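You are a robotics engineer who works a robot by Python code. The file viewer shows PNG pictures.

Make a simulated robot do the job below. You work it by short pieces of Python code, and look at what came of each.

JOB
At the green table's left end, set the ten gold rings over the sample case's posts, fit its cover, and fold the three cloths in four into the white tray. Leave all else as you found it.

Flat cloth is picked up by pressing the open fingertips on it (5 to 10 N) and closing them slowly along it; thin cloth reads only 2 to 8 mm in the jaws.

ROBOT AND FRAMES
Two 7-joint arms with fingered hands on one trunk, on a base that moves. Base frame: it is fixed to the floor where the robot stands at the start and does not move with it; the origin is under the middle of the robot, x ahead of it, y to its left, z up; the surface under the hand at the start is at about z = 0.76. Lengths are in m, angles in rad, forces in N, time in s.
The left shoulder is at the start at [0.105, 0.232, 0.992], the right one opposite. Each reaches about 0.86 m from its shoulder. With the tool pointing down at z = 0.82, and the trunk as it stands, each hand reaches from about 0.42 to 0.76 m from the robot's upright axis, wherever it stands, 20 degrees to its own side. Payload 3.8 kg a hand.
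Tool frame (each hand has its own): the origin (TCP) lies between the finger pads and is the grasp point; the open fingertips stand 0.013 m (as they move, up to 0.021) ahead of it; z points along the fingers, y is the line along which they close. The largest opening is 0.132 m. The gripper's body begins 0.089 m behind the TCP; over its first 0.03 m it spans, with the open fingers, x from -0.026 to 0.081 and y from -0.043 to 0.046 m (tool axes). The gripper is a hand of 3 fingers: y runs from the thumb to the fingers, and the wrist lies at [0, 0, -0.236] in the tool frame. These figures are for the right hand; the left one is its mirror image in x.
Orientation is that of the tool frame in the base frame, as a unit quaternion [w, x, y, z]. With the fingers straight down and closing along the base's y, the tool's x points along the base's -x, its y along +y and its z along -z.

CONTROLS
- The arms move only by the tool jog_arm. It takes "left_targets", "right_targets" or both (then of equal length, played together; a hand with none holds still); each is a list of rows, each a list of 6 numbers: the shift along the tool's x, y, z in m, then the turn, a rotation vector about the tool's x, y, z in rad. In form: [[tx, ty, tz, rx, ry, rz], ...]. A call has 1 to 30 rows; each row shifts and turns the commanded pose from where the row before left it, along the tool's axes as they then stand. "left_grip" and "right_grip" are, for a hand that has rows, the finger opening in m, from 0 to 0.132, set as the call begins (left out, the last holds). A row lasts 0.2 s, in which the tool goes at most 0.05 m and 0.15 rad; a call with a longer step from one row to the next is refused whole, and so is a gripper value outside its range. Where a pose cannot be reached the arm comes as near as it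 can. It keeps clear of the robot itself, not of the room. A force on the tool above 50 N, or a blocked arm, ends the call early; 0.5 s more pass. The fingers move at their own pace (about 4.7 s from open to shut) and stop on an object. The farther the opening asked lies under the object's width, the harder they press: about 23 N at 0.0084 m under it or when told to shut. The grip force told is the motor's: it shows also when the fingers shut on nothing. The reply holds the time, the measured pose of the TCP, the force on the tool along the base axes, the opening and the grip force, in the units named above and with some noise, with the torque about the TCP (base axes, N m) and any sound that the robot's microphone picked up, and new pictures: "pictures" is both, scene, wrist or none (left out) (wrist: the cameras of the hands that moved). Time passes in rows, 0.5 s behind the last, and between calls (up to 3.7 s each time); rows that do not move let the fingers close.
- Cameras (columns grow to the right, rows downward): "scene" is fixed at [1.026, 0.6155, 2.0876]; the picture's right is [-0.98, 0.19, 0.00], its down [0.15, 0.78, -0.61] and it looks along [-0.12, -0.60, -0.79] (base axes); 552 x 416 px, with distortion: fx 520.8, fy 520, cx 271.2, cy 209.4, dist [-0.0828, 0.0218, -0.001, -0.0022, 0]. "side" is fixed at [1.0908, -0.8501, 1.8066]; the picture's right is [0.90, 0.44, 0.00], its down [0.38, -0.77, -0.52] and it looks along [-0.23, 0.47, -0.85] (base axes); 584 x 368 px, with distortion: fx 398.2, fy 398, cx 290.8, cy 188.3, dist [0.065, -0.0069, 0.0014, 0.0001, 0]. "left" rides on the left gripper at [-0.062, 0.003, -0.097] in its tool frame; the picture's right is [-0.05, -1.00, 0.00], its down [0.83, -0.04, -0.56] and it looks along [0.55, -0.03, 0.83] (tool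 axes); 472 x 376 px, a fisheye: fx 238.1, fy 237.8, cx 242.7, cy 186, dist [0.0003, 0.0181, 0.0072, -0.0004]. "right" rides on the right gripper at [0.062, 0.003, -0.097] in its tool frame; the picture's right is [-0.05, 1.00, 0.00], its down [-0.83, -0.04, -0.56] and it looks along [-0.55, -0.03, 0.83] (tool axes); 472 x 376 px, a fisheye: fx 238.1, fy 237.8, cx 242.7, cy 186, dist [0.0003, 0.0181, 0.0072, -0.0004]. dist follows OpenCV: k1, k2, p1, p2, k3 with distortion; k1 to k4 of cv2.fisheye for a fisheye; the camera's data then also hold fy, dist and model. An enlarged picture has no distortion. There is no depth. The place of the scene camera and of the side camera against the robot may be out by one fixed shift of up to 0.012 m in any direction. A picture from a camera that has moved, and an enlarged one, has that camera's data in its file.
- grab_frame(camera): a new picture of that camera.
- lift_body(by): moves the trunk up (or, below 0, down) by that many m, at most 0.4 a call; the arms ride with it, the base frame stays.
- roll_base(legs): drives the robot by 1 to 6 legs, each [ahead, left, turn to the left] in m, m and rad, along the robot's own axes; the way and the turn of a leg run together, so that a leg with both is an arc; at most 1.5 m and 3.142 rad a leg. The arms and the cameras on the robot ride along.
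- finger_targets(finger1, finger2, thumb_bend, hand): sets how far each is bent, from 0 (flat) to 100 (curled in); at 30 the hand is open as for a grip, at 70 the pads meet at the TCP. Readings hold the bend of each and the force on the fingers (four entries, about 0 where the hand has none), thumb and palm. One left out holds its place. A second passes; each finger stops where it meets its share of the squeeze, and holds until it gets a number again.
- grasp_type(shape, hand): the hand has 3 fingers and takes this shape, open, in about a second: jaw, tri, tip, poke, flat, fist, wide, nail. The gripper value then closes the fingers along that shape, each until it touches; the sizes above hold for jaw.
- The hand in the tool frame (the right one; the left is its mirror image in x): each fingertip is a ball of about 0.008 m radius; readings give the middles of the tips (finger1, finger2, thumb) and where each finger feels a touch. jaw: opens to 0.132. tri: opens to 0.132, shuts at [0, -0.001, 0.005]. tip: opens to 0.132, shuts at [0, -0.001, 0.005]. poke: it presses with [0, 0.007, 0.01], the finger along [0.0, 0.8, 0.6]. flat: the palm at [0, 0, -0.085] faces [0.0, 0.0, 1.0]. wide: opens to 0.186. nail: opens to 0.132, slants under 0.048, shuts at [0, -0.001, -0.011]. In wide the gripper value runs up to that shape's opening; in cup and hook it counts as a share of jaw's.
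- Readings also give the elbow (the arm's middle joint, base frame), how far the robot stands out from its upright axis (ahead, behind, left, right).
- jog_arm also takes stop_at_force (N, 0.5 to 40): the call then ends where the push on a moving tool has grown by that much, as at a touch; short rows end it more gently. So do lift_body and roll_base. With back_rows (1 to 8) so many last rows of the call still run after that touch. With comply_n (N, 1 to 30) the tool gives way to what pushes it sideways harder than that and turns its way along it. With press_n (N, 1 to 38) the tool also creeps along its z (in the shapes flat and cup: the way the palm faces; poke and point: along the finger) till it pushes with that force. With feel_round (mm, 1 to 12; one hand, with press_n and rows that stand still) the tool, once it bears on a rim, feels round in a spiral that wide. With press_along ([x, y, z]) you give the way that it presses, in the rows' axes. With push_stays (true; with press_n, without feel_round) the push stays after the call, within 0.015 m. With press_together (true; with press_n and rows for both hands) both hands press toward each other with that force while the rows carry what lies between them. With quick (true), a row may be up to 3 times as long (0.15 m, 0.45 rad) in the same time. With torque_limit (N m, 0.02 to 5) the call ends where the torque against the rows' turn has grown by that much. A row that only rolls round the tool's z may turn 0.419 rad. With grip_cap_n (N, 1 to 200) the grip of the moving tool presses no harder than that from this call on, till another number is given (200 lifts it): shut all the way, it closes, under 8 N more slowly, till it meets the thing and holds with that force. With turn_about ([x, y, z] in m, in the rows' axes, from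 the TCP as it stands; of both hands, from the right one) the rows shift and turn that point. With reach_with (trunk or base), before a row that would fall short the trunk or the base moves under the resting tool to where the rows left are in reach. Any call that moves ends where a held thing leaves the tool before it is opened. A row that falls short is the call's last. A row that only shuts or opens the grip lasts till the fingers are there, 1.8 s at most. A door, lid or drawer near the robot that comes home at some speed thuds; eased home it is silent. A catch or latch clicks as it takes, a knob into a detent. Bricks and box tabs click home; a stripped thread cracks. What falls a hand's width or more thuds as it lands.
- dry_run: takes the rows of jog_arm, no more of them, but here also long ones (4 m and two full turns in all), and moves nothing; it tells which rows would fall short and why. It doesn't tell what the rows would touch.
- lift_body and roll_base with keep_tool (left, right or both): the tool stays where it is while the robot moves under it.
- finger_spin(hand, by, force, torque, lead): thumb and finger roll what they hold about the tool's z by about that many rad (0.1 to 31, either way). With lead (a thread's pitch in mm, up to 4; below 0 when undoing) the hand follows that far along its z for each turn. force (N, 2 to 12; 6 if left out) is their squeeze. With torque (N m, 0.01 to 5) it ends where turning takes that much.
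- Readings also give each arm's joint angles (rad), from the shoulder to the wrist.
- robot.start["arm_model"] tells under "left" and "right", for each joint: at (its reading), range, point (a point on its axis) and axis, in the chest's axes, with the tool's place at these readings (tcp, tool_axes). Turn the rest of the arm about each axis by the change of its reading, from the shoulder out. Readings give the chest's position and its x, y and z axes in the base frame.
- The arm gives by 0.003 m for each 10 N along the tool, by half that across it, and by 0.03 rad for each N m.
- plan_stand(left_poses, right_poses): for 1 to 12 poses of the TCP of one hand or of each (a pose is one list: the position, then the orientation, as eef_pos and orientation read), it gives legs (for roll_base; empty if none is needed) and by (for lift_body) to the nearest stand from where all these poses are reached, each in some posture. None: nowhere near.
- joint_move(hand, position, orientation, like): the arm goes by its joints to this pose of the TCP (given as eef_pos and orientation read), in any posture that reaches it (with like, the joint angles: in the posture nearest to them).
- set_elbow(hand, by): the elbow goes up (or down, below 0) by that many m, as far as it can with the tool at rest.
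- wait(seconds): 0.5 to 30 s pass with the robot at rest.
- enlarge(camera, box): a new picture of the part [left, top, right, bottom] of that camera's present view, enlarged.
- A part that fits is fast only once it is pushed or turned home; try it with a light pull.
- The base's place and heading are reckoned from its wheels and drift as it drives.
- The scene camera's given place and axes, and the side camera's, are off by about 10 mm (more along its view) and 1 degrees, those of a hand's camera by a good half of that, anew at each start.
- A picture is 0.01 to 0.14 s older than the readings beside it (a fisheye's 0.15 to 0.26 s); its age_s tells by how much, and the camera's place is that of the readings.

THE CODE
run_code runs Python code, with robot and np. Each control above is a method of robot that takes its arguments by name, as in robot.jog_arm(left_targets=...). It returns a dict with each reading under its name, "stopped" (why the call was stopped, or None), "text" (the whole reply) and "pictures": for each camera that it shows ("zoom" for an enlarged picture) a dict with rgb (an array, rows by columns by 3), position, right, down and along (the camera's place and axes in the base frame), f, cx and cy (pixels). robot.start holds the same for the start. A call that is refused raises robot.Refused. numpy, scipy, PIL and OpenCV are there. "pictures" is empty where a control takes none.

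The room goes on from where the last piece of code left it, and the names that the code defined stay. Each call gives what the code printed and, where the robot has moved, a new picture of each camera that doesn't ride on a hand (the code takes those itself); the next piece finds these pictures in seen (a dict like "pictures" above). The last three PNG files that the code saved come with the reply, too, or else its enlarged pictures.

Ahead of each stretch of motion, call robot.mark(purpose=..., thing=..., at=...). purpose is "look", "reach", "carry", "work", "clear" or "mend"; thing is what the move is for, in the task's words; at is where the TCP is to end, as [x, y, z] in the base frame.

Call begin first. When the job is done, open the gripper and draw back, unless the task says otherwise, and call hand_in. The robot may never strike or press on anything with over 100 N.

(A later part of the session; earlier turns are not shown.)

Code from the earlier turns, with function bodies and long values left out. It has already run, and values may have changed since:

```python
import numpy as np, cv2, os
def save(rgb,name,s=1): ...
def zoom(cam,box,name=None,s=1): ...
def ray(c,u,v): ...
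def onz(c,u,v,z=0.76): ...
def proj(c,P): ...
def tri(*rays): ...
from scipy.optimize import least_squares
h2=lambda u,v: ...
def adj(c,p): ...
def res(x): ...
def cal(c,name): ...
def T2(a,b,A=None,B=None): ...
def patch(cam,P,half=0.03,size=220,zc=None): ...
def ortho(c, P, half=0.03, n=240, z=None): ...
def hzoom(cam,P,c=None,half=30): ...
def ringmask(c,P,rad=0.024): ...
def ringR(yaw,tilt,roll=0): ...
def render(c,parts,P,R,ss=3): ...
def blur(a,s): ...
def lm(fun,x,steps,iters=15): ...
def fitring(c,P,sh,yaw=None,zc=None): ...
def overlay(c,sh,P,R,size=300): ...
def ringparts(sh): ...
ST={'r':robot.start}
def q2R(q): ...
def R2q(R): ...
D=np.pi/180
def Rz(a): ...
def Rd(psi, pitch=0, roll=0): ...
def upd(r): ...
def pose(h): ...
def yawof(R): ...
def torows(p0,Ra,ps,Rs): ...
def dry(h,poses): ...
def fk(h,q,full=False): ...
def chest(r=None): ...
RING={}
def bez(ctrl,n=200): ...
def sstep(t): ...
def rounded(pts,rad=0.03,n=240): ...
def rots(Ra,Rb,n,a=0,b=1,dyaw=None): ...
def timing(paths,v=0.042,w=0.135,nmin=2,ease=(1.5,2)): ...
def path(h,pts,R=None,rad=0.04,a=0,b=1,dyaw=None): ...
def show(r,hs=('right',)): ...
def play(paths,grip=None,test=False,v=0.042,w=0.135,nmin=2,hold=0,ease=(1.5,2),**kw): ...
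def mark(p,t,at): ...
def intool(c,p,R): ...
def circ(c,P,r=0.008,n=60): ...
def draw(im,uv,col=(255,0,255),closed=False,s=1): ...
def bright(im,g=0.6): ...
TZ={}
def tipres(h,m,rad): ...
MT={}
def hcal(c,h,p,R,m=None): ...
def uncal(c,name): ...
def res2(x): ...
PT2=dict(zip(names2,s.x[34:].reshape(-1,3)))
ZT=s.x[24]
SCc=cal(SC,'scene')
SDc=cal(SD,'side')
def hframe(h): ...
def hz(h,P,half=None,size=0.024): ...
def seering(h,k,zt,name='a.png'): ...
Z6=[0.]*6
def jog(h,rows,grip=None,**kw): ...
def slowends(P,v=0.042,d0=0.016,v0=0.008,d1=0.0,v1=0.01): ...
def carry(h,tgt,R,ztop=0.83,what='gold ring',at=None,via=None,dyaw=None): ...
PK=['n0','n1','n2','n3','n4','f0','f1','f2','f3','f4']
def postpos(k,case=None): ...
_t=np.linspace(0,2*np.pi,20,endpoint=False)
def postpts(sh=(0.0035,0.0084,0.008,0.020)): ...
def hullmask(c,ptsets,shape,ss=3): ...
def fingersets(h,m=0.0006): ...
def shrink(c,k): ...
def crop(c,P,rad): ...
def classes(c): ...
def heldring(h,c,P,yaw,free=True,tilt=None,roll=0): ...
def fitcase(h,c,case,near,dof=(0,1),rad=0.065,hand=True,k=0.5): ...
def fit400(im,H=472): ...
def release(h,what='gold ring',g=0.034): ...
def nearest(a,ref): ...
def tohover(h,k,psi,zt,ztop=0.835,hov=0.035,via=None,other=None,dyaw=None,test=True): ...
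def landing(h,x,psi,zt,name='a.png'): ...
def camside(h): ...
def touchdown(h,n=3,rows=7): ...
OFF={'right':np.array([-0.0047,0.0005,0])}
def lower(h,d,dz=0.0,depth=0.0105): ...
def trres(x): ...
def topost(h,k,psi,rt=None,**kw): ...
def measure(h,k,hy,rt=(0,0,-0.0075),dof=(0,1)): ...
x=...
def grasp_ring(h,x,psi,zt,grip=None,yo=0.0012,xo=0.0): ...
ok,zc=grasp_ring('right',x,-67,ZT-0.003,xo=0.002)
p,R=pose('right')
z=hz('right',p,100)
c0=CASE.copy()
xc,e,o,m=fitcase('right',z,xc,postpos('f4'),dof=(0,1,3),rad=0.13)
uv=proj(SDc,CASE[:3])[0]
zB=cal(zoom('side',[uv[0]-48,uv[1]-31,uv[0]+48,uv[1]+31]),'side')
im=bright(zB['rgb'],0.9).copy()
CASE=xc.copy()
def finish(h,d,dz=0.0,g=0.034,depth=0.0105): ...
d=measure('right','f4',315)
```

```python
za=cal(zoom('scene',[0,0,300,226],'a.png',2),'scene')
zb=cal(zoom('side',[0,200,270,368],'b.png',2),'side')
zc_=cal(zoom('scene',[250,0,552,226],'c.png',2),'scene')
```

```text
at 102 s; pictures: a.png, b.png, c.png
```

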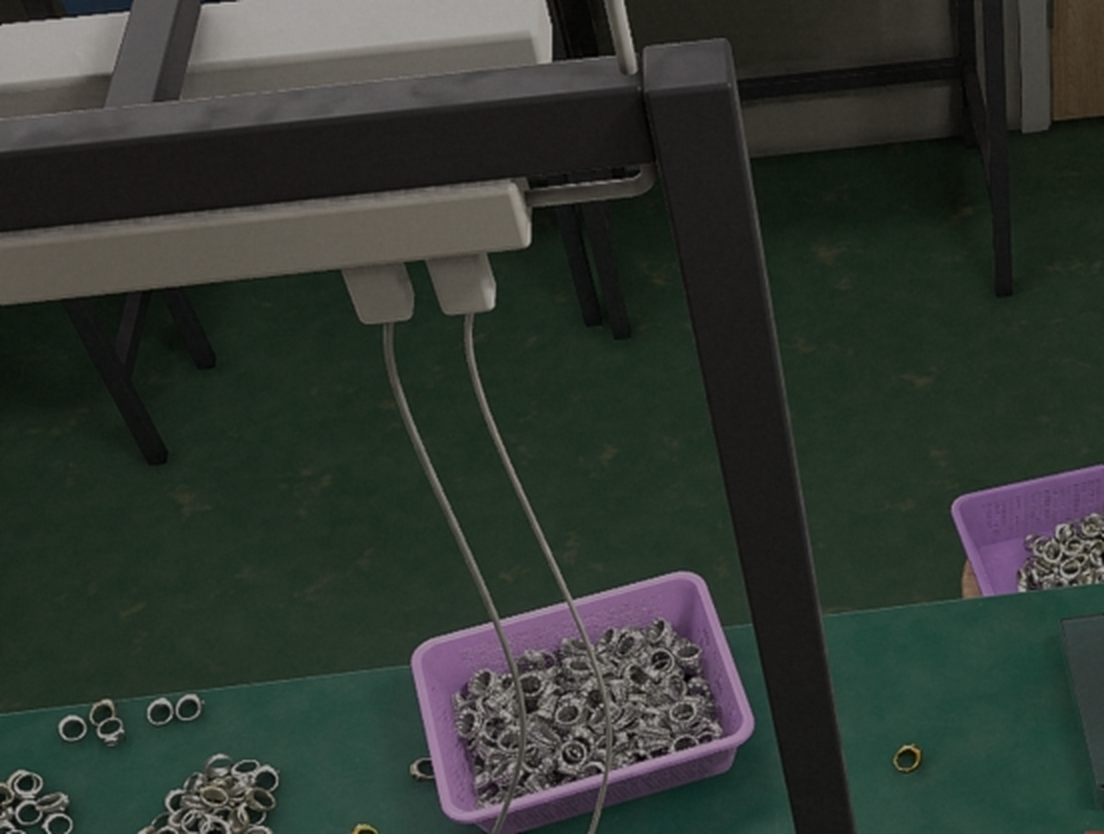

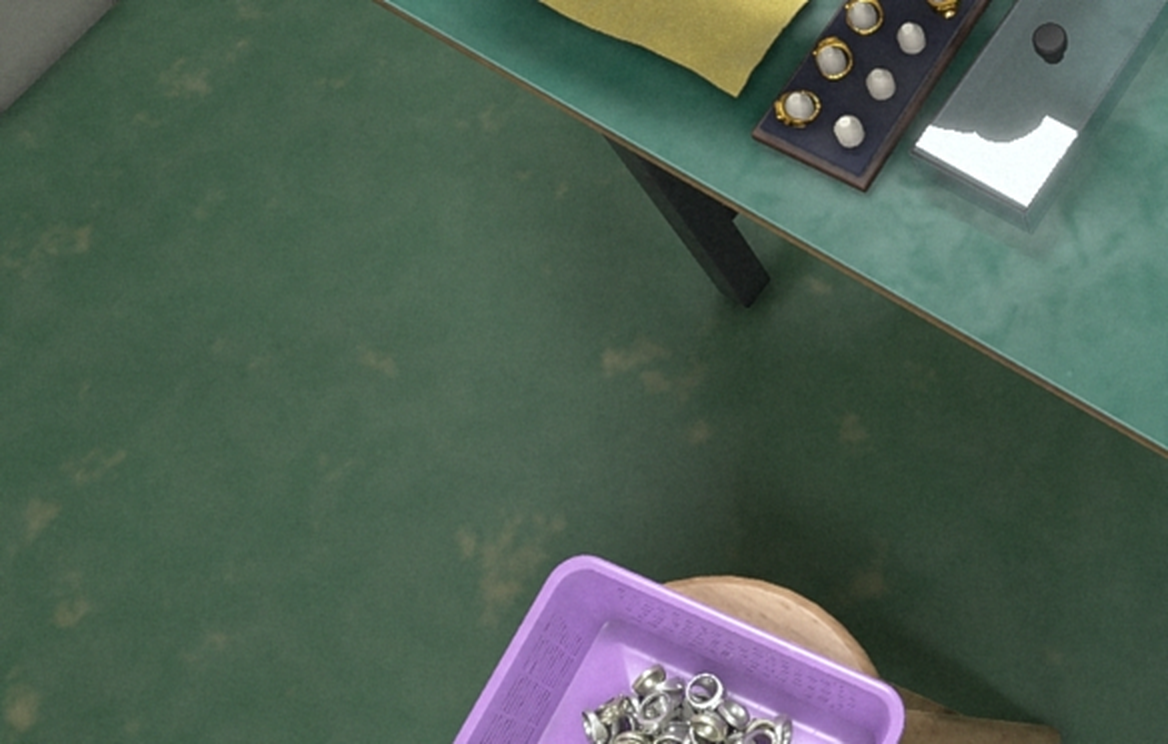

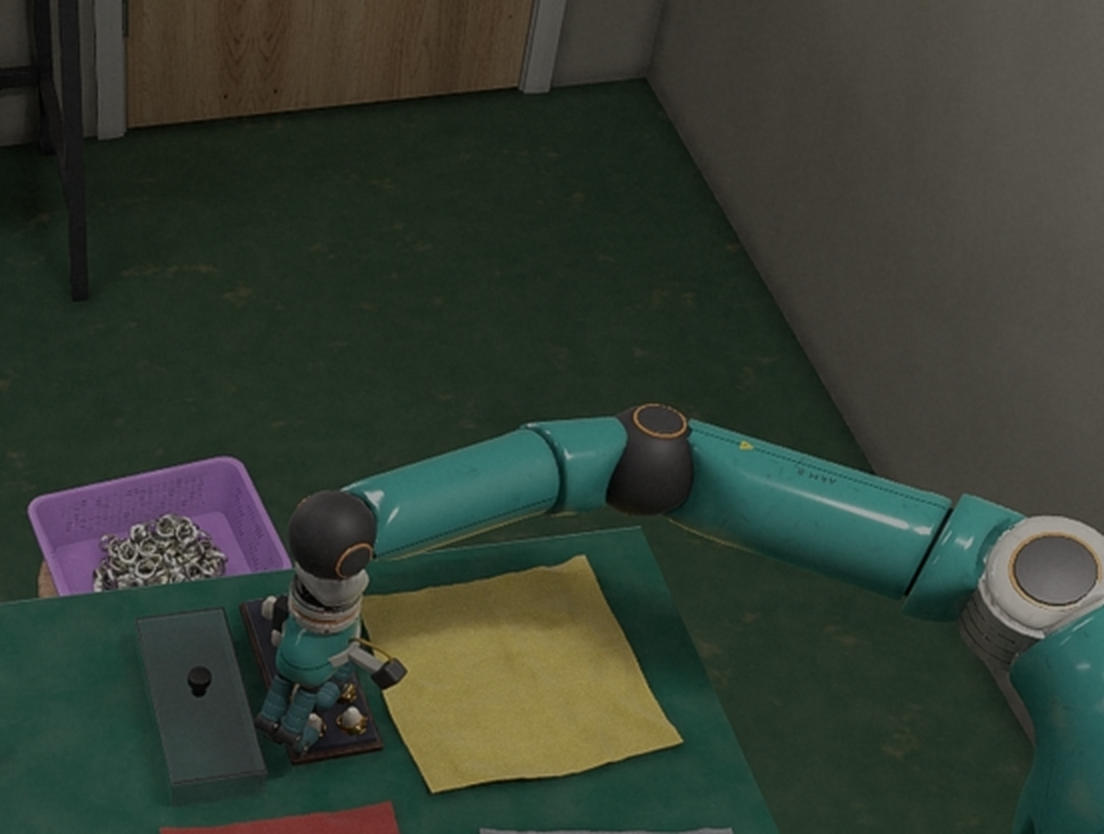

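```python
for z in(0.45,0.5,0.55,0.6,0.65):
    print(z,'scene',onz(zc_,*h2(30,500),z)[:2],onz(zc_,*h2(240,457),z)[:2],'side',onz(zb,*h2(575,552),z)[:2],onz(zb,*h2(908,700),z)[:2])
print('stool foot',onz(zb,*h2(1060,735),0.03),'table leg',onz(zb,*h2(755,300),0))
print('wall',onz(zc_,*h2(648,78),0),onz(zc_,*h2(872,468),0),onz(zb,*h2(118,0),0),onz(zb,*h2(0,112),0))
print('bench legs',[onz(za,*h2(*uv),0)[:2] for uv in[(1003,295),(622,337),(592,324),(205,367),(155,462)]])
# cords: intersect rays of the scene polyline with the side polyline
def polyrays(c,pts,n=15):
    pts=np.array(pts,float);out=[]
    for a,b in zip(pts[:-1],pts[1:]):
        for t in np.linspace(0,1,n,endpoint=False): out.append(ray(c,*h2(*(a+t*(b-a)))))
    return out
cords={'A':([(249,170),(252,200),(275,260),(303,318),(322,380),(321,425),(308,480),(312,510),(327,545),(320,580),(292,625)],[(1040,0),(1000,70),(950,135),(922,190),(917,240),(920,295),(897,325),(905,360),(925,372)]),
'B':([(205,175),(208,205),(235,270),(262,330),(274,385),(272,425),(260,470),(265,500),(295,555),(330,573),(360,568),(374,540),(369,505),(385,482),(432,475)],[(1108,0),(1060,75),(1010,140),(980,195),(969,240),(972,300),(968,335),(940,355),(935,400),(915,428),(885,436),(850,415),(830,385),(830,355),(790,335),(755,320)])}
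for k,(a,b) in cords.items():
    rb=polyrays(SDc,b)
    for uv in a:
        ra=ray(SCc,*h2(*uv));c_=[tri(ra,r_) for r_ in rb];e=np.array([x[1][0] for x in c_])
        idx=[i for i in range(len(e)) if e[i]<0.003 and e[i]==e[max(0,i-5):i+6].min()]
        print(k,uv,[c_[i][0].round(3).tolist() for i in idx])
save(hframe('right')['rgb'],'a.png',2);save(hframe('left')['rgb'],'b.png',2)
print(ST['r']['stands out'])
```

```text
0.45 scene [ 0.8035 -1.0807] [ 0.5237 -1.096 ] side [ 0.5092 -0.8168] [ 0.7845 -0.7978]
0.5 scene [ 0.8103 -1.0291] [ 0.5391 -1.0438] side [ 0.5307 -0.8185] [ 0.7959 -0.8003]
0.55 scene [ 0.8171 -0.9774] [ 0.5544 -0.9917] side [ 0.5523 -0.8203] [ 0.8073 -0.8027]
0.6 scene [ 0.824  -0.9257] [ 0.5698 -0.9395] side [ 0.5738 -0.822 ] [ 0.8187 -0.8052]
0.65 scene [ 0.8308 -0.874 ] [ 0.5851 -0.8874] side [ 0.5954 -0.8238] [ 0.8301 -0.8076]
stool foot [ 0.8307 -0.7426  0.03  ] table leg [ 0.3291 -0.5074  0.    ]
wall [-0.6782 -2.4419  0.    ] [-0.5977 -1.3037  0.    ] [-0.5455 -0.5221  0.    ] [-0.5598 -0.6889  0.    ]
bench legs [array([ 0.563 , -2.0316]), array([ 1.234 , -2.0776]), array([ 1.2834, -2.126 ]), array([ 1.955 , -2.1706]), array([ 2.0227, -1.9398])]
A (249, 170) []
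A (252, 200) []
A (275, 260) [[1.163, -0.183, 1.382], [1.2, -0.395, 1.193]]
A (303, 318) [[1.154, -0.187, 1.291], [1.168, -0.276, 1.203], [1.177, -0.325, 1.154]]
A (322, 380) [[1.153, -0.174, 1.203], [1.155, -0.188, 1.187]]
A (321, 425) [[1.158, -0.11, 1.204], [1.169, -0.17, 1.129]]
A (308, 480) [[1.175, -0.031, 1.216], [1.206, -0.17, 1.028], [1.215, -0.208, 0.975]]
A (312, 510) [[1.176, -0.008, 1.194], [1.21, -0.147, 0.994], [1.218, -0.181, 0.945]]
A (327, 545) [[1.172, 0.006, 1.145], [1.193, -0.084, 1.006], [1.206, -0.136, 0.925]]
A (320, 580) [[1.181, 0.048, 1.147], [1.215, -0.073, 0.945], [1.219, -0.087, 0.922], [1.227, -0.118, 0.87]]
A (292, 625) [[1.198, 0.134, 1.22], [1.28, -0.097, 0.801]]
B (205, 175) []
B (208, 205) []
B (235, 270) [[1.206, -0.191, 1.37]]
B (262, 330) [[1.2, -0.185, 1.286], [1.218, -0.272, 1.198], [1.23, -0.325, 1.145], [1.236, -0.355, 1.115]]
B (274, 385) [[1.205, -0.17, 1.213], [1.212, -0.202, 1.177], [1.234, -0.286, 1.084], [1.244, -0.344, 1.019]]
B (272, 425) [[1.211, -0.122, 1.203], [1.227, -0.183, 1.129], [1.244, -0.254, 1.044], [1.257, -0.304, 0.983]]
B (260, 470) [[1.223, -0.055, 1.216], [1.26, -0.181, 1.05], [1.267, -0.203, 1.022]]
B (265, 500) [[1.225, -0.035, 1.189], [1.259, -0.144, 1.037], [1.27, -0.181, 0.986], [1.281, -0.226, 0.923]]
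B (295, 555) [[1.272, -0.21, 0.799]]
B (330, 573) [[1.23, -0.193, 0.761]]
B (360, 568) [[1.184, -0.181, 0.779]]
B (374, 540) [[1.152, -0.181, 0.846]]
B (369, 505) [[1.148, -0.21, 0.891]]
B (385, 482) [[1.12, -0.217, 0.927]]
B (432, 475) [[1.056, -0.213, 0.93]]
[0.72, 0.29, 0.57, 0.51]
at 102 s; pictures: a.png, b.png
```

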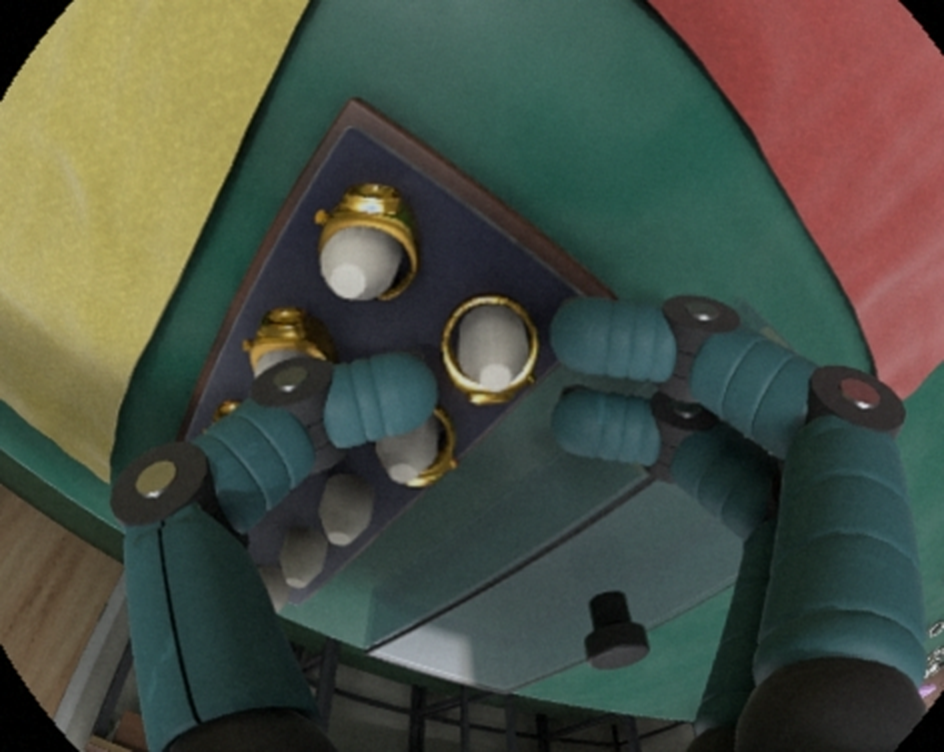

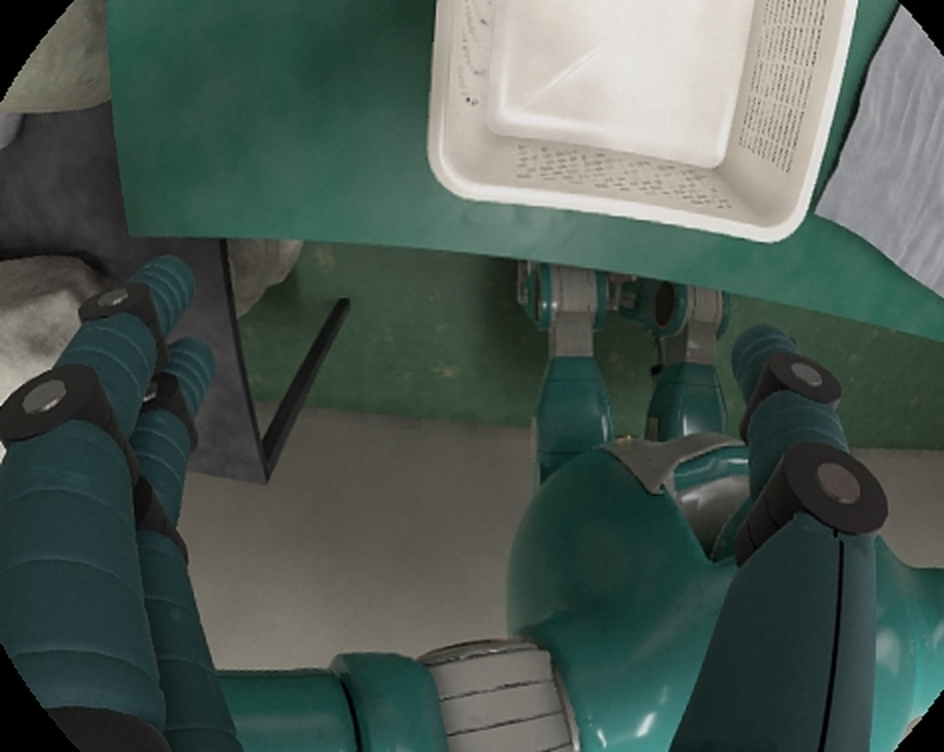

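```python
def base(): return np.array(ST['r']['robot x, y, heading'],float)
p,R=pose('right');t=np.array([0.35,-0.30,0.97])
pa=path('right',[p+[0,0,0.09],t],Rd(-10),rad=0.06,a=0.1)
if play({'right':pa},test=True):
    mark('clear','gold ring',t);r=play({'right':pa})
    print(r['stands out'])
    mark('reach','gold rings further along the table',np.r_[RING['f1'][:2],ZT])
    r=upd(robot.roll_base(legs=[[-0.11,-0.95,0.1]]));print(r['text'])
```

```text
12 rows: every row is in reach
t=104.9 right p=[0.3491, -0.3011, 0.9701] yaw=-10.0 z=[ 0.006 -0.003 -1.   ] F=[0.2, 0.0, 0.0] w=0.023 gf=0.2 ff=[0.1, 0.1, 0.0, 0.1, 0.0, 0.1] stop=None
  | right joints allow a turn about the tool's z of: [3.316, -2.618]
[0.45, 0.29, 0.57, 0.6]
t: 113.7
left_eef_pos: [0.2693, -0.6627, 0.9702]
left_orientation: [-0.004, -0.053, 0.999, 0.002]
left_ft_force: [-0.3, 0.5, 0.0]
left_ft_torque: [-0.09, -0.05, 0.01]
left_grip_width: 0.1319
left_grip_force: 0.0
left_shape: jaw
left_bend: [30.0, 30.0, 30.0]
left_finger forces: [0.0, 0.0, 0.0, 0.1, 0.0, 0.0]
left_fingertips: [[-0.0119, 0.0739, 0.0051], [0.0117, 0.0739, 0.0051], [0.0005, -0.0748, 0.0043]]
left_joint angles: [2.316, 1.632, -0.984, 2.197, -0.927, 1.902, -0.326]
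left_elbow: [0.1331, -0.423, 1.0948]
right_eef_pos: [0.3191, -1.2112, 0.9704]
right_orientation: [0.002, 0.033, 0.999, 0.0]
right_ft_force: [0.3, 0.0, 0.2]
right_ft_torque: [0.0, 0.05, 0.01]
right_grip_width: 0.023
right_grip_force: 0.1
right_shape: nail
right_bend: [68.0, 68.0, 52.0]
right_finger forces: [0.0, 0.0, 0.1, 0.1, 0.0, 0.0]
right_fingertips: [[0.0116, 0.0201, -0.0094], [-0.0119, 0.0204, -0.0111], [-0.0002, -0.0218, -0.0124]]
right_joint angles: [2.037, 1.799, -0.707, 2.197, 2.213, -1.95, -0.312]
right_elbow: [0.1969, -1.454, 1.079]
trunk travel left (down, up): [-0.279, 0.202]
robot x, y, heading: [-0.0638, -0.9475, 0.11]
stands out: [0.45, 0.29, 0.57, 0.59]
chest position: [-0.0032, -0.9436, 0.9827]
chest axes: [[0.827, 0.09, -0.5549], [-0.1084, 0.9941, -0.0003], [0.5516, 0.0604, 0.8319]]
at 114 s; pictures: scene, side
```

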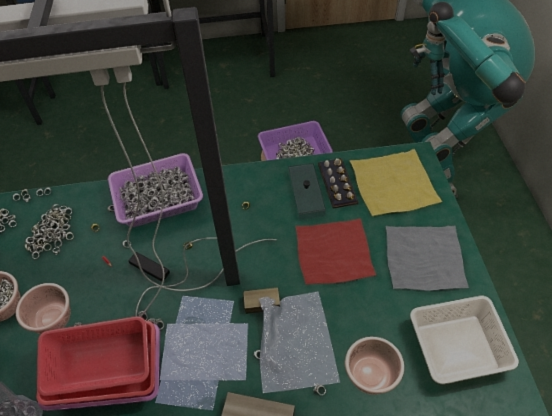

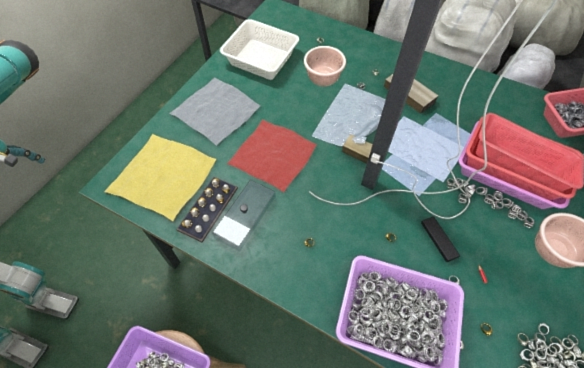

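```python
gR=hframe('right');gL=hframe('left');save(bright(gR['rgb'],0.8),'a.png',2);save(bright(gL['rgb'],0.8),'b.png',2)
z=hcal(zoom('right',[200,130,400,330],'c.png',2),'right',*pose('right'))
zS=z
```

```text
at 114 s; pictures: a.png, b.png, c.png
```

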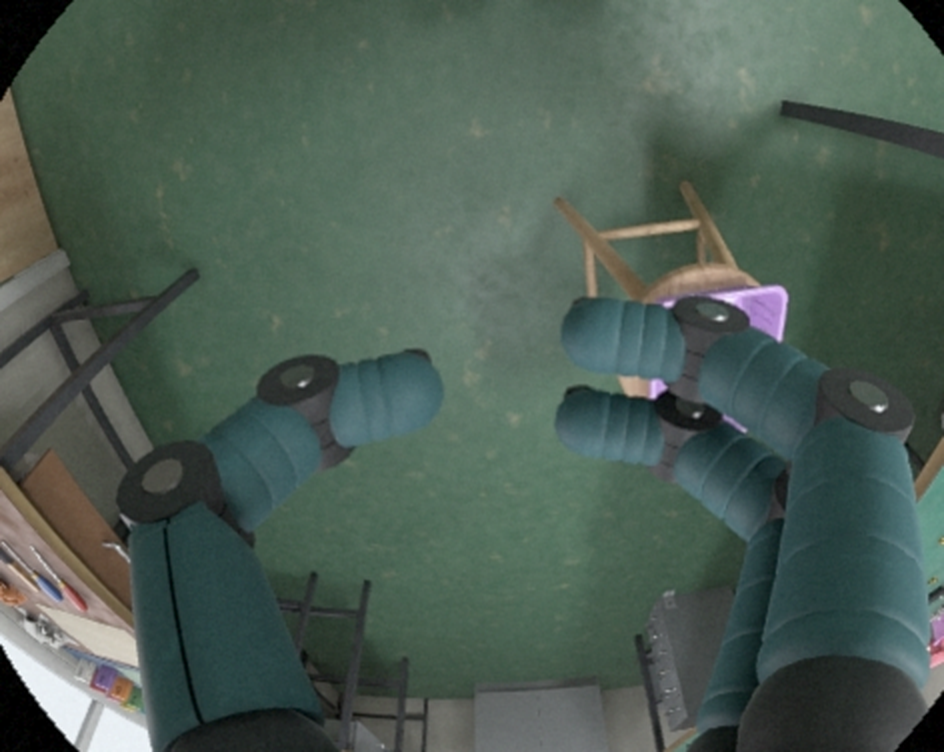

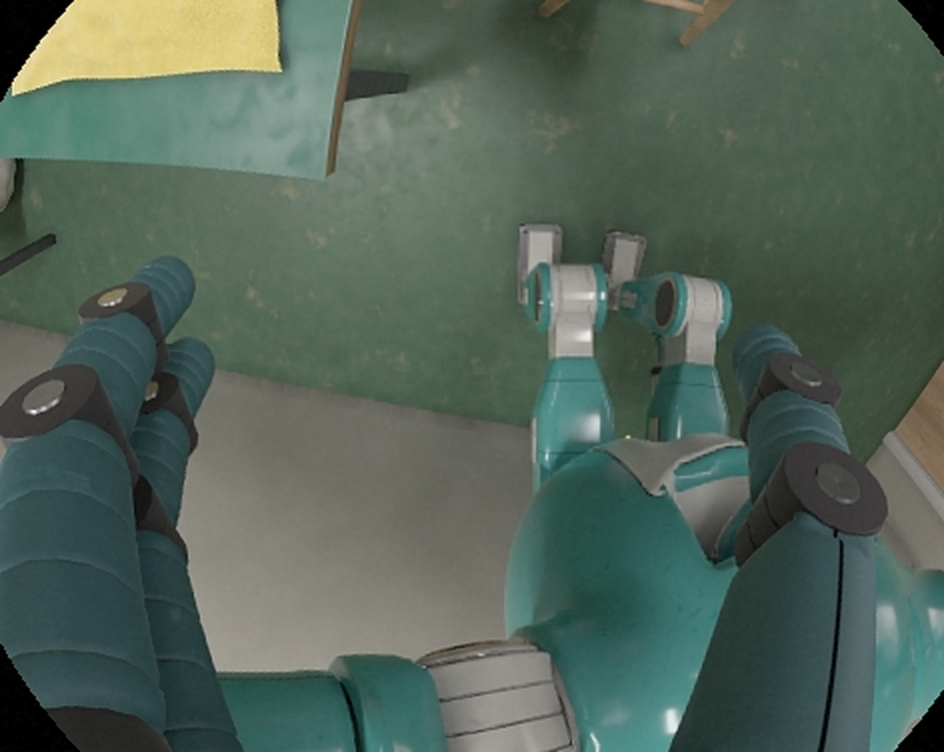

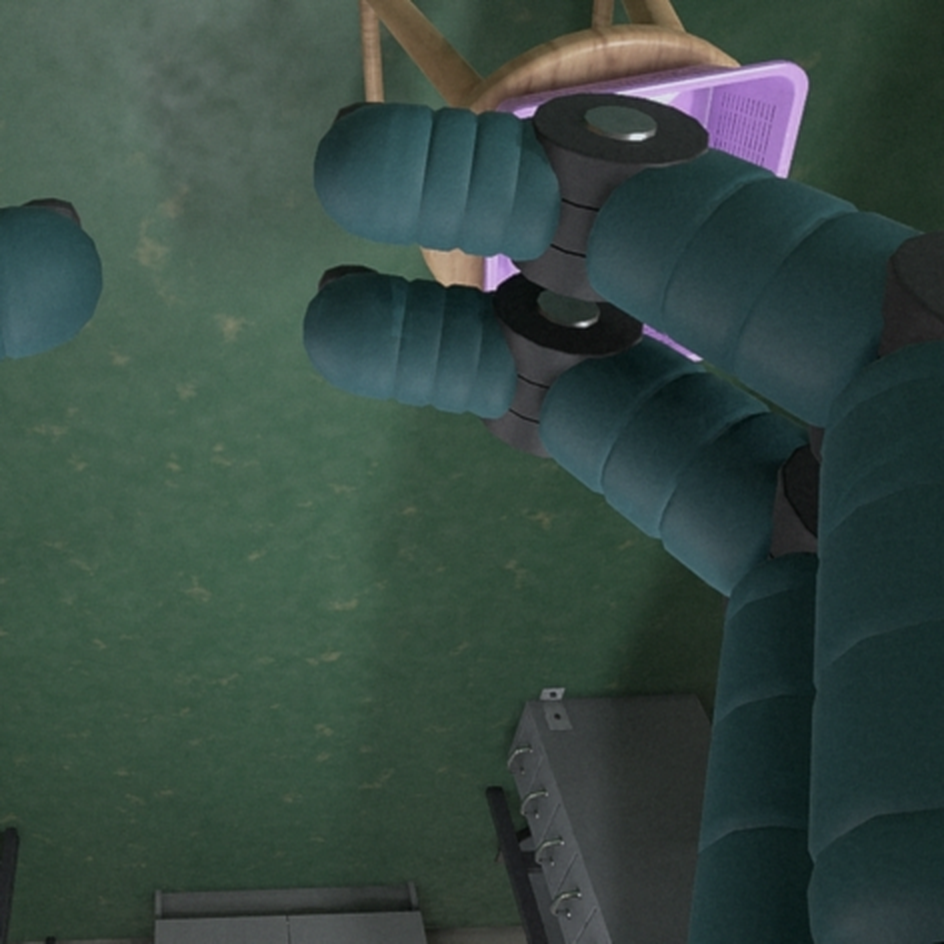

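```python
print('stool feet',onz(gR,*h2(557,200),0),onz(gR,*h2(684,183),0),onz(gL,*h2(543,15),0),onz(gL,*h2(684,43),0))
print('table leg',onz(gR,*h2(783,108),0),'bench leg',onz(gR,*h2(197,272),0),onz(gR,*h2(367,582),0),onz(gR,*h2(315,574),0),'cabinet',onz(gR,*h2(668,592),0))
print('bench top edge',[onz(gR,*h2(*uv),0.76) for uv in[(0,478),(130,620)]])
print('corner',onz(gL,*h2(325,179),ZT),PT2['T'],'Ya',onz(gL,*h2(282,72),ZT+0.004),PT2['Ya'])
b=base();print('toes',[Rz(-b[2])@(onz(gL,*h2(*uv),0.02)-[b[0],b[1],0]) for uv in[(520,226),(646,236)]])
print('knee',[Rz(-b[2])@(onz(gL,*h2(575,275),z)-[b[0],b[1],0]) for z in(0.3,0.4,0.5)])
def leg_to(b,t):
    dth=t[2]-b[2];d=Rz(-b[2])[:2,:2]@(np.array(t[:2])-b[:2])
    V=np.eye(2) if abs(dth)<1e-6 else np.array([[np.sin(dth),-(1-np.cos(dth))],[1-np.cos(dth),np.sin(dth)]])/dth
    v=np.linalg.solve(V,d);return [float(v[0]),float(v[1]),float(dth)]
def legs_to(ws):
    b=base();out=[]
    for w in ws: out.append(leg_to(b,np.array(w)));b=np.array(w)
    return out
def trace(legs,n=6):
    b=base()
    for l in legs:
        for i in range(60):
            b=b+np.r_[Rz(b[2]+l[2]/120)[:2,:2]@np.array(l[:2])/60,l[2]/60]
            if (i+1)%(60//n)==0:print(b[:2].round(2),round(b[2]/D),end='; ')
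        print()
L=legs_to([(0.62,-1.55,80*D),(1.24,-0.98,80*D)]);print(L);trace(L)
L=legs_to([(0.66,-1.55,80*D),(1.17,-1.45,80*D),(1.24,-0.98,80*D)]);print(L);trace(L)
```

```text
stool feet [ 0.5294 -1.0707  0.    ] [ 0.5035 -0.7637  0.    ] [ 0.5046 -0.7469  0.    ] [ 0.5264 -1.0557  0.    ]
table leg [ 0.3127 -0.4995  0.    ] bench leg [ 0.5619 -2.0141  0.    ] [ 2.022  -1.9351  0.    ] [ 1.9597 -2.1635  0.    ] cabinet [ 2.3563 -0.568   0.    ]
bench top edge [array([ 0.568 , -1.9933,  0.76  ]), array([ 0.9829, -2.0225,  0.76  ])]
corner [ 0.2583 -0.5627  0.7556] [ 0.2517 -0.583   0.7555] Ya [ 0.3287 -0.5304  0.7596] [ 0.3228 -0.5507  0.7627]
toes [array([0.1134, 0.153 , 0.02  ]), array([ 0.1164, -0.1454,  0.02  ])]
knee [array([0.1149, 0.0744, 0.3   ]), array([0.1554, 0.0966, 0.4   ]), array([0.1959, 0.1189, 0.5   ])]
[[0.09308640413593526, -0.9729194965142448, 1.2862634015954635], [0.6690022893704554, -0.5116013455974185, 0.0]]
[-0.01 -1.1 ] 19; [ 0.07 -1.24] 31; [ 0.18 -1.36] 43; [ 0.31 -1.46] 55; [ 0.46 -1.52] 68; [ 0.62 -1.55] 80; 
[ 0.72 -1.46] 80; [ 0.83 -1.36] 80; [ 0.93 -1.27] 80; [ 1.03 -1.17] 80; [ 1.14 -1.08] 80; [ 1.24 -0.98] 80; 
[[0.12438162824008182, -1.0022576178038347, 1.2862634015954635], [0.18704134591135538, -0.4848871362695329, 0.0], [0.4750150163524228, 0.012678100792602676, 0.0]]
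[-0.01 -1.11] 19; [ 0.08 -1.25] 31; [ 0.2  -1.37] 43; [ 0.34 -1.46] 55; [ 0.49 -1.52] 68; [ 0.66 -1.55] 80; 
[ 0.75 -1.53] 80; [ 0.83 -1.52] 80; [ 0.92 -1.5 ] 80; [ 1.   -1.48] 80; [ 1.09 -1.47] 80; [ 1.17 -1.45] 80; 
[ 1.18 -1.37] 80; [ 1.19 -1.29] 80; [ 1.21 -1.22] 80; [ 1.22 -1.14] 80; [ 1.23 -1.06] 80; [ 1.24 -0.98] 80;
at 114 s; pictures: none, as the robot has not moved
```

```python
L=legs_to([(0.66,-1.53,80*D),(1.19,-1.42,80*D),(1.24,-1.0,80*D)])
mark('reach','gold rings further along the table',np.r_[RING['f1'][:2],ZT])
r=upd(robot.roll_base(legs=L));show(r,('left','right'));print(base(),r['stands out'])
gR=hframe('right');gL=hframe('left');save(bright(gR['rgb'],0.8),'a.png',2);save(bright(gL['rgb'],0.8),'b.png',2)
```

```text
t=129.7 left p=[1.0531, -0.6093, 0.9702] yaw=78.9 z=[-0.006 -0.008 -1.   ] F=[-0.3, -0.4, 0.2] w=0.1319 gf=0.1 ff=[0.0, 0.0, 0.0, 0.0, 0.1, 0.1] stop=None
t=129.7 right p=[1.5916, -0.7242, 0.97] yaw=69.0 z=[ 0.002  0.001 -1.   ] F=[0.3, 0.4, 0.0] w=0.023 gf=0.0 ff=[0.0, 0.0, 0.0, 0.0, 0.0, 0.1] stop=None
  | cut short: leg 1
[ 1.2251 -1.0113  1.379 ] [0.45, 0.29, 0.57, 0.6]
at 130 s; pictures: scene, side, a.png, b.png
```

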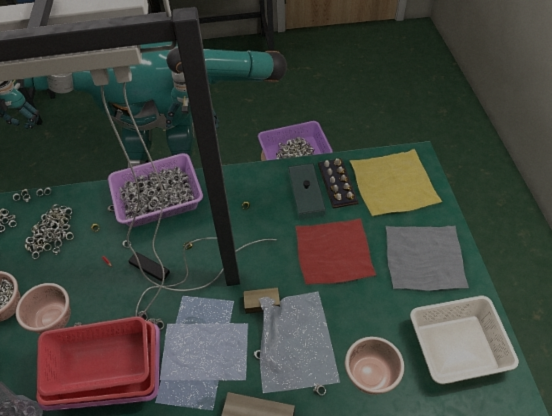

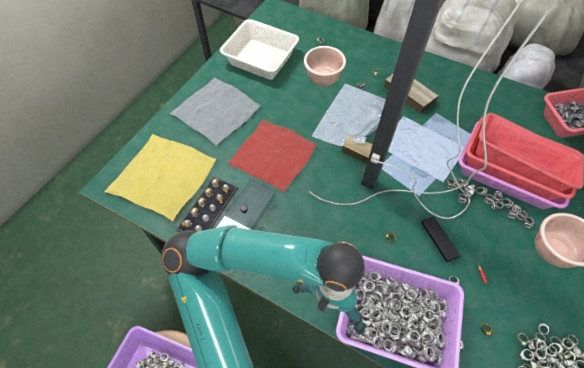

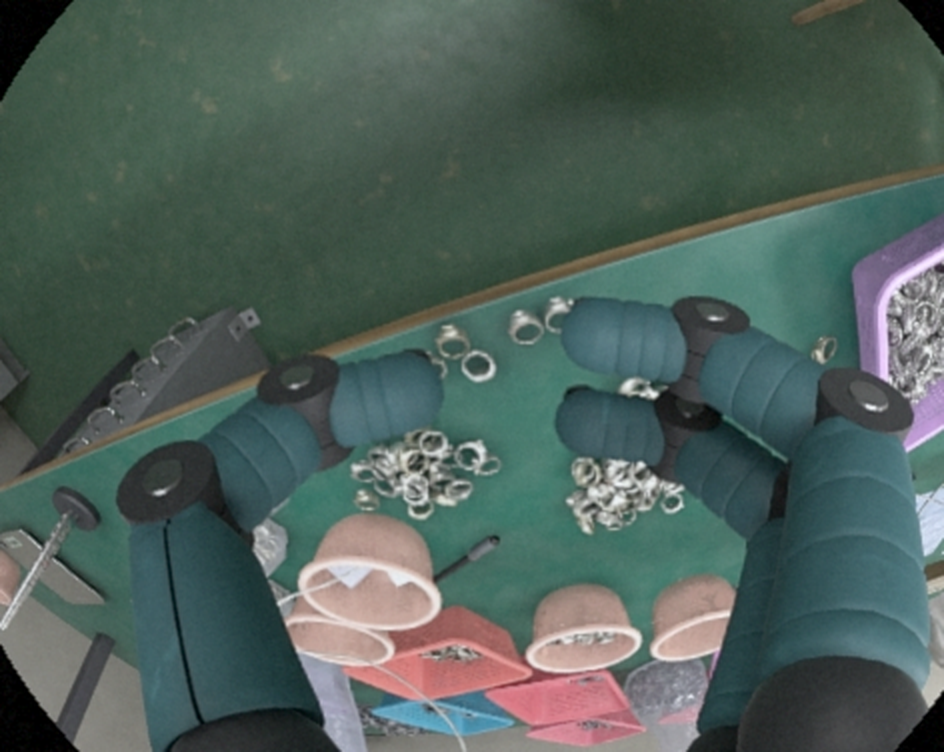

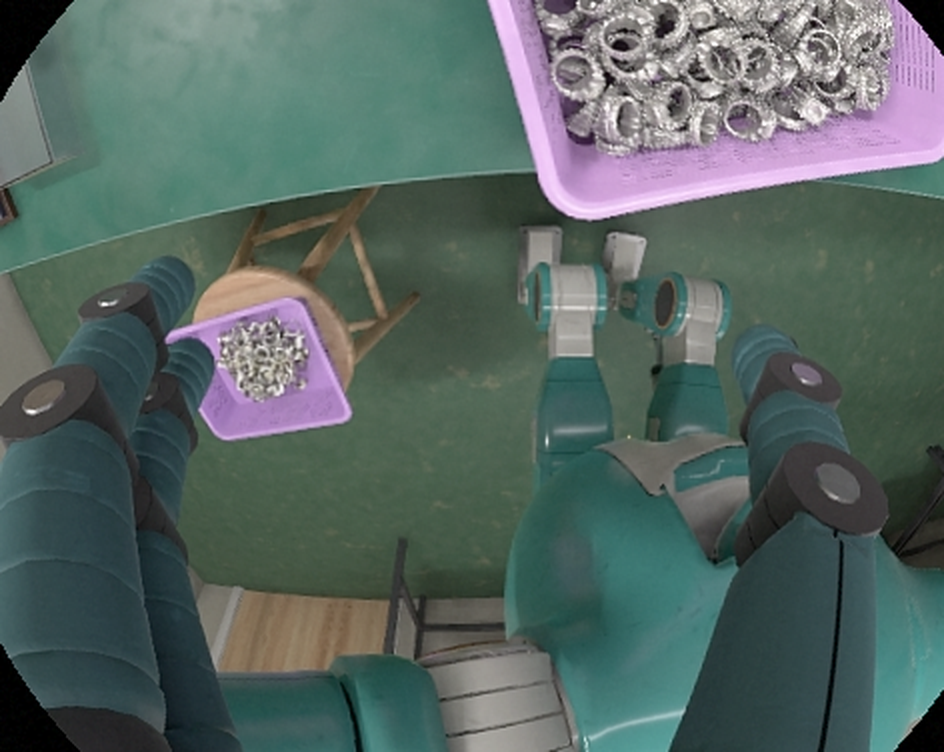

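```python
zq=cal(zoom('scene',[0,180,130,278],'a.png',2),'scene')
zr=hcal(zoom('right',[195,100,435,260],'b.png',2),'right',*pose('right'))
zl=hcal(zoom('left',[0,20,140,160],'c.png',2),'left',*pose('left'))
```

```text
at 130 s; pictures: a.png, b.png, c.png
```

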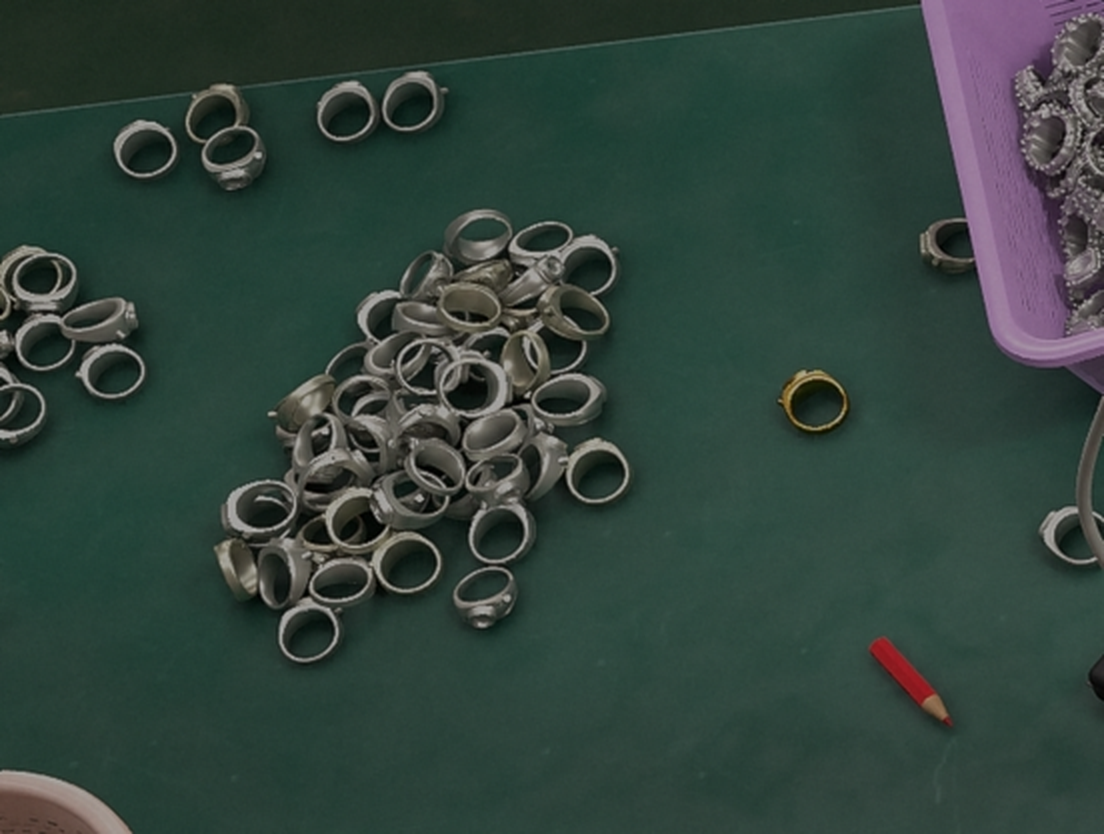

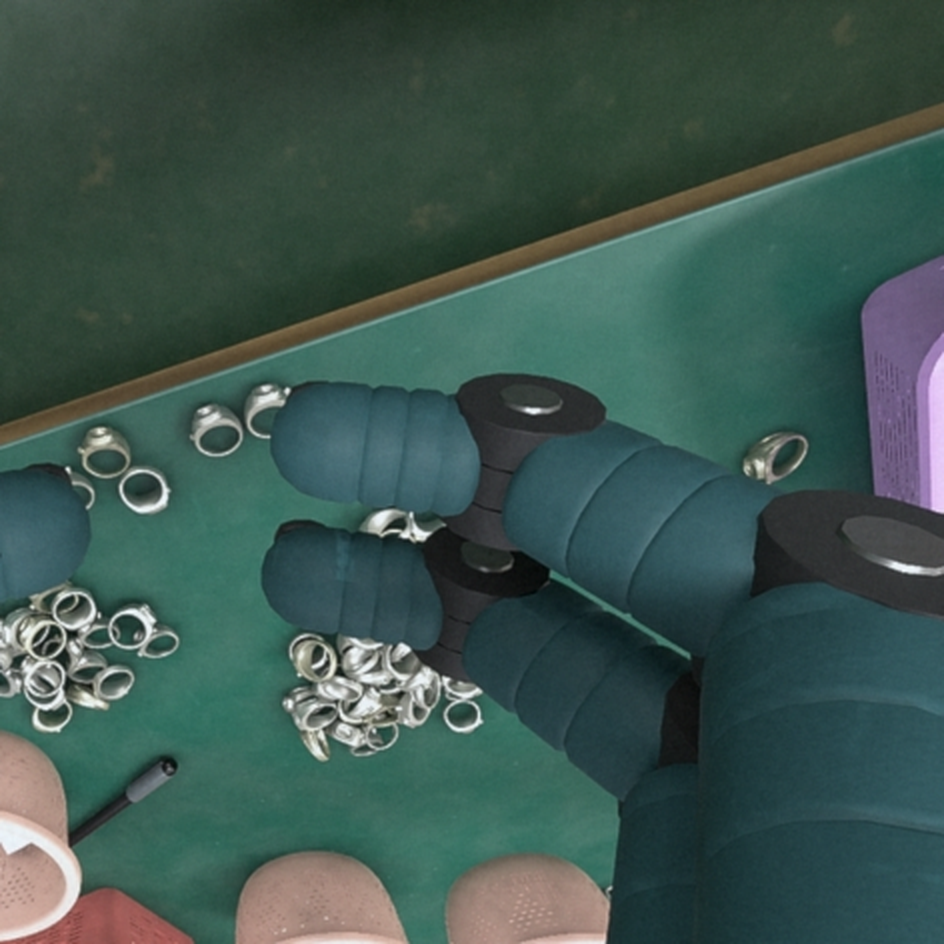

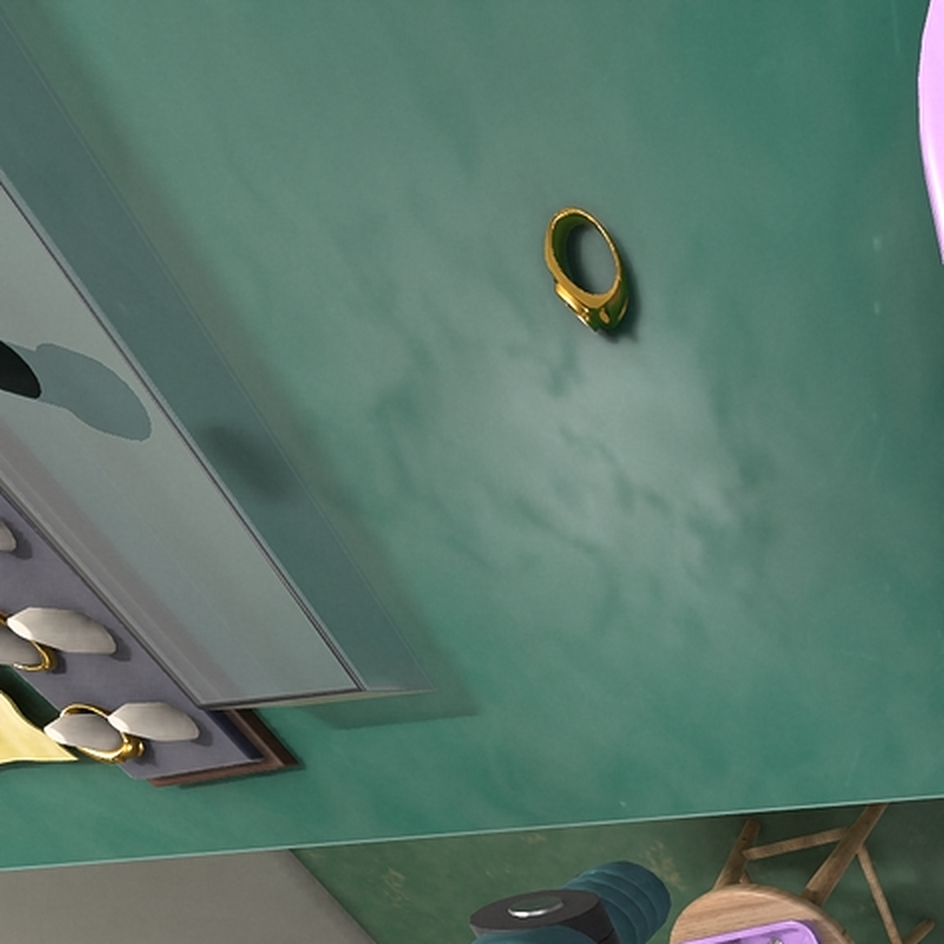

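```python
zr_=ZT+0.005
W=[onz(zq,*h2(*uv),zr_) for uv in[(348,114),(216,113),(232,154),(950,245),(486,594)]]
Tt=[onz(zr,*h2(*uv),zr_) for uv in[(217,433),(105,454),(144,489),(778,457),(463,714)]]
W+=[np.r_[RING['f1'][:2],zr_],postpos('f0'),postpos('f1')]
Tt+=[onz(zl,*h2(586,262),zr_),onz(zl,*h2(113,720),CASE[2]),onz(zl,*h2(13,622),CASE[2])]
W=np.array(W);Tt=np.array(Tt);print(np.c_[W[:,:2],(Tt-W)[:,:2]*1000])
c_=np.array([1.1,-0.5,0])
s_=least_squares(lambda x:(((W-c_)@Rz(x[2]).T+c_+[x[0],x[1],0])-Tt)[:,:2].ravel(),[0,0,0]);DR=s_.x;print(DR,s_.fun*1000)
def w2t(P): P=np.array(P,float);return (P-c_)@Rz(DR[2]).T+c_+[DR[0],DR[1],0]
RINGW={k:RING[k].copy() for k in RING};CASEW=CASE.copy()
for k in('f1','f2','f3'): RING[k]=np.r_[w2t(np.r_[RINGW[k][:2],0])[:2],RINGW[k][2]+DR[2]/D];print(k,RING[k])
CASE=np.r_[w2t(CASEW[:3]),CASEW[3]+DR[2]];OFF['left']=np.zeros(3)
H=0.87
seq=[]
for k,psi_,pk in(('f1',41.5,'f2'),('f2',3.5,'f1'),('f3',124,'f0')):
    seq+=[(np.r_[RING[k][:2],H],Rd(psi_)),(np.r_[RING[k][:2],0.752],Rd(psi_)),(np.r_[RING[k][:2],H],Rd(psi_)),(np.r_[postpos(pk)[:2],H],Rd(44.6)),(np.r_[postpos(pk)[:2],0.778],Rd(44.6)),(np.r_[postpos(pk)[:2],H],Rd(44.6))]
print(dry('left',seq[:12]));print(dry('left',seq[12:]))
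```

```text
[[  1.6269  -0.6487 -16.7673  34.6029]
 [  1.6811  -0.6617 -17.2609  36.224 ]
 [  1.6725  -0.6375 -17.4769  38.1929]
 [  1.3822  -0.523  -18.0222  33.7366]
 [  1.5569  -0.3921 -16.1083  32.0813]
 [  0.9487  -0.4358 -16.7548  34.7819]
 [  0.6493  -0.5418 -23.163   36.2058]
 [  0.6495  -0.5045 -22.2449  37.3851]]
[-0.0184  0.0356 -0.001 ] [-1.8113  0.4493 -1.3304 -1.225  -1.0906 -3.1855 -0.4329  1.5555 -2.2184
  3.0394 -1.6145  0.9354  4.6898 -0.1947  3.8083 -1.3744]
f1 [  0.9303  -0.4001 221.4021]
f2 [  1.1324  -0.2869 183.5029]
f3 [  1.4155  -0.4189 304.2598]
every row is in reach
left fingertips at the last pose, as now bent (base frame): [[0.587, -0.408, 0.865], [0.57, -0.425, 0.865], [0.683, -0.522, 0.866]]
every row is in reach
left fingertips at the last pose, as now bent (base frame): [[0.587, -0.445, 0.865], [0.57, -0.462, 0.865], [0.683, -0.56, 0.866]]
at 130 s; pictures: scene, side
```

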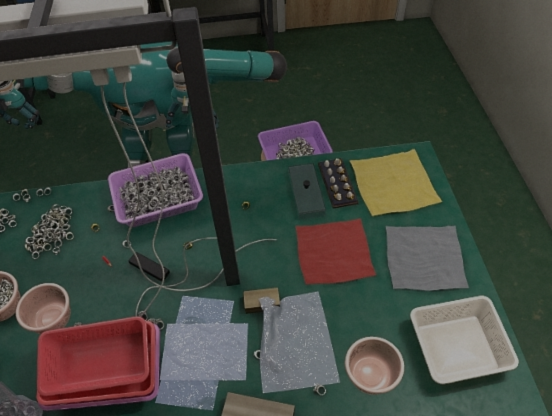

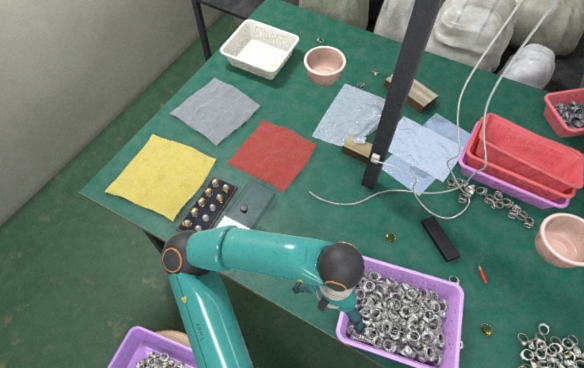

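```python
k='f1';tgt=np.r_[RING[k][:2],ZT+0.04]
mark('reach','gold ring',np.r_[RING[k][:2],ZT-0.003])
r=upd(robot.grasp_type(shape='nail',hand='left'))
r=play({'left':path('left',[tgt+[0,0,0.09],tgt],Rd(41.4),rad=0.1,b=0.9)},grip={'left':0.034},nmin=15)
print(r['left_fingertips'])
h='left';p,R=pose(h);g=robot.grab_frame(camera=h)['pictures'][h];ims=[]
for i,t in enumerate(ST['r'][h+'_fingertips']):
    z=intool(hzoom(h,p+R@np.array(t),g,40),p,R);TZ[h,i]=(z,np.array(t))
    im=bright(z['rgb']).copy();draw(im,circ(adj(z,MT[h]),t));ims.append(im)
save(np.hstack(ims),'a.png');save(g['rgb'],'b.png',2)
```

```text
t=133.9 left p=[0.9295, -0.4002, 0.7952] yaw=41.5 z=[ 0.002  0.001 -1.   ] F=[-0.5, -0.3, 0.3] w=0.034 gf=0.0 ff=[0.0, 0.1, 0.0, 0.0, 0.1, 0.0] stop=None
  | left joints allow a turn about the tool's z of: [1.222, -4.712]
[[-0.0119, 0.0254, -0.0109], [0.0115, 0.0253, -0.0107], [0.0002, -0.0261, -0.0118]]
at 134 s; pictures: scene, side, a.png, b.png
```

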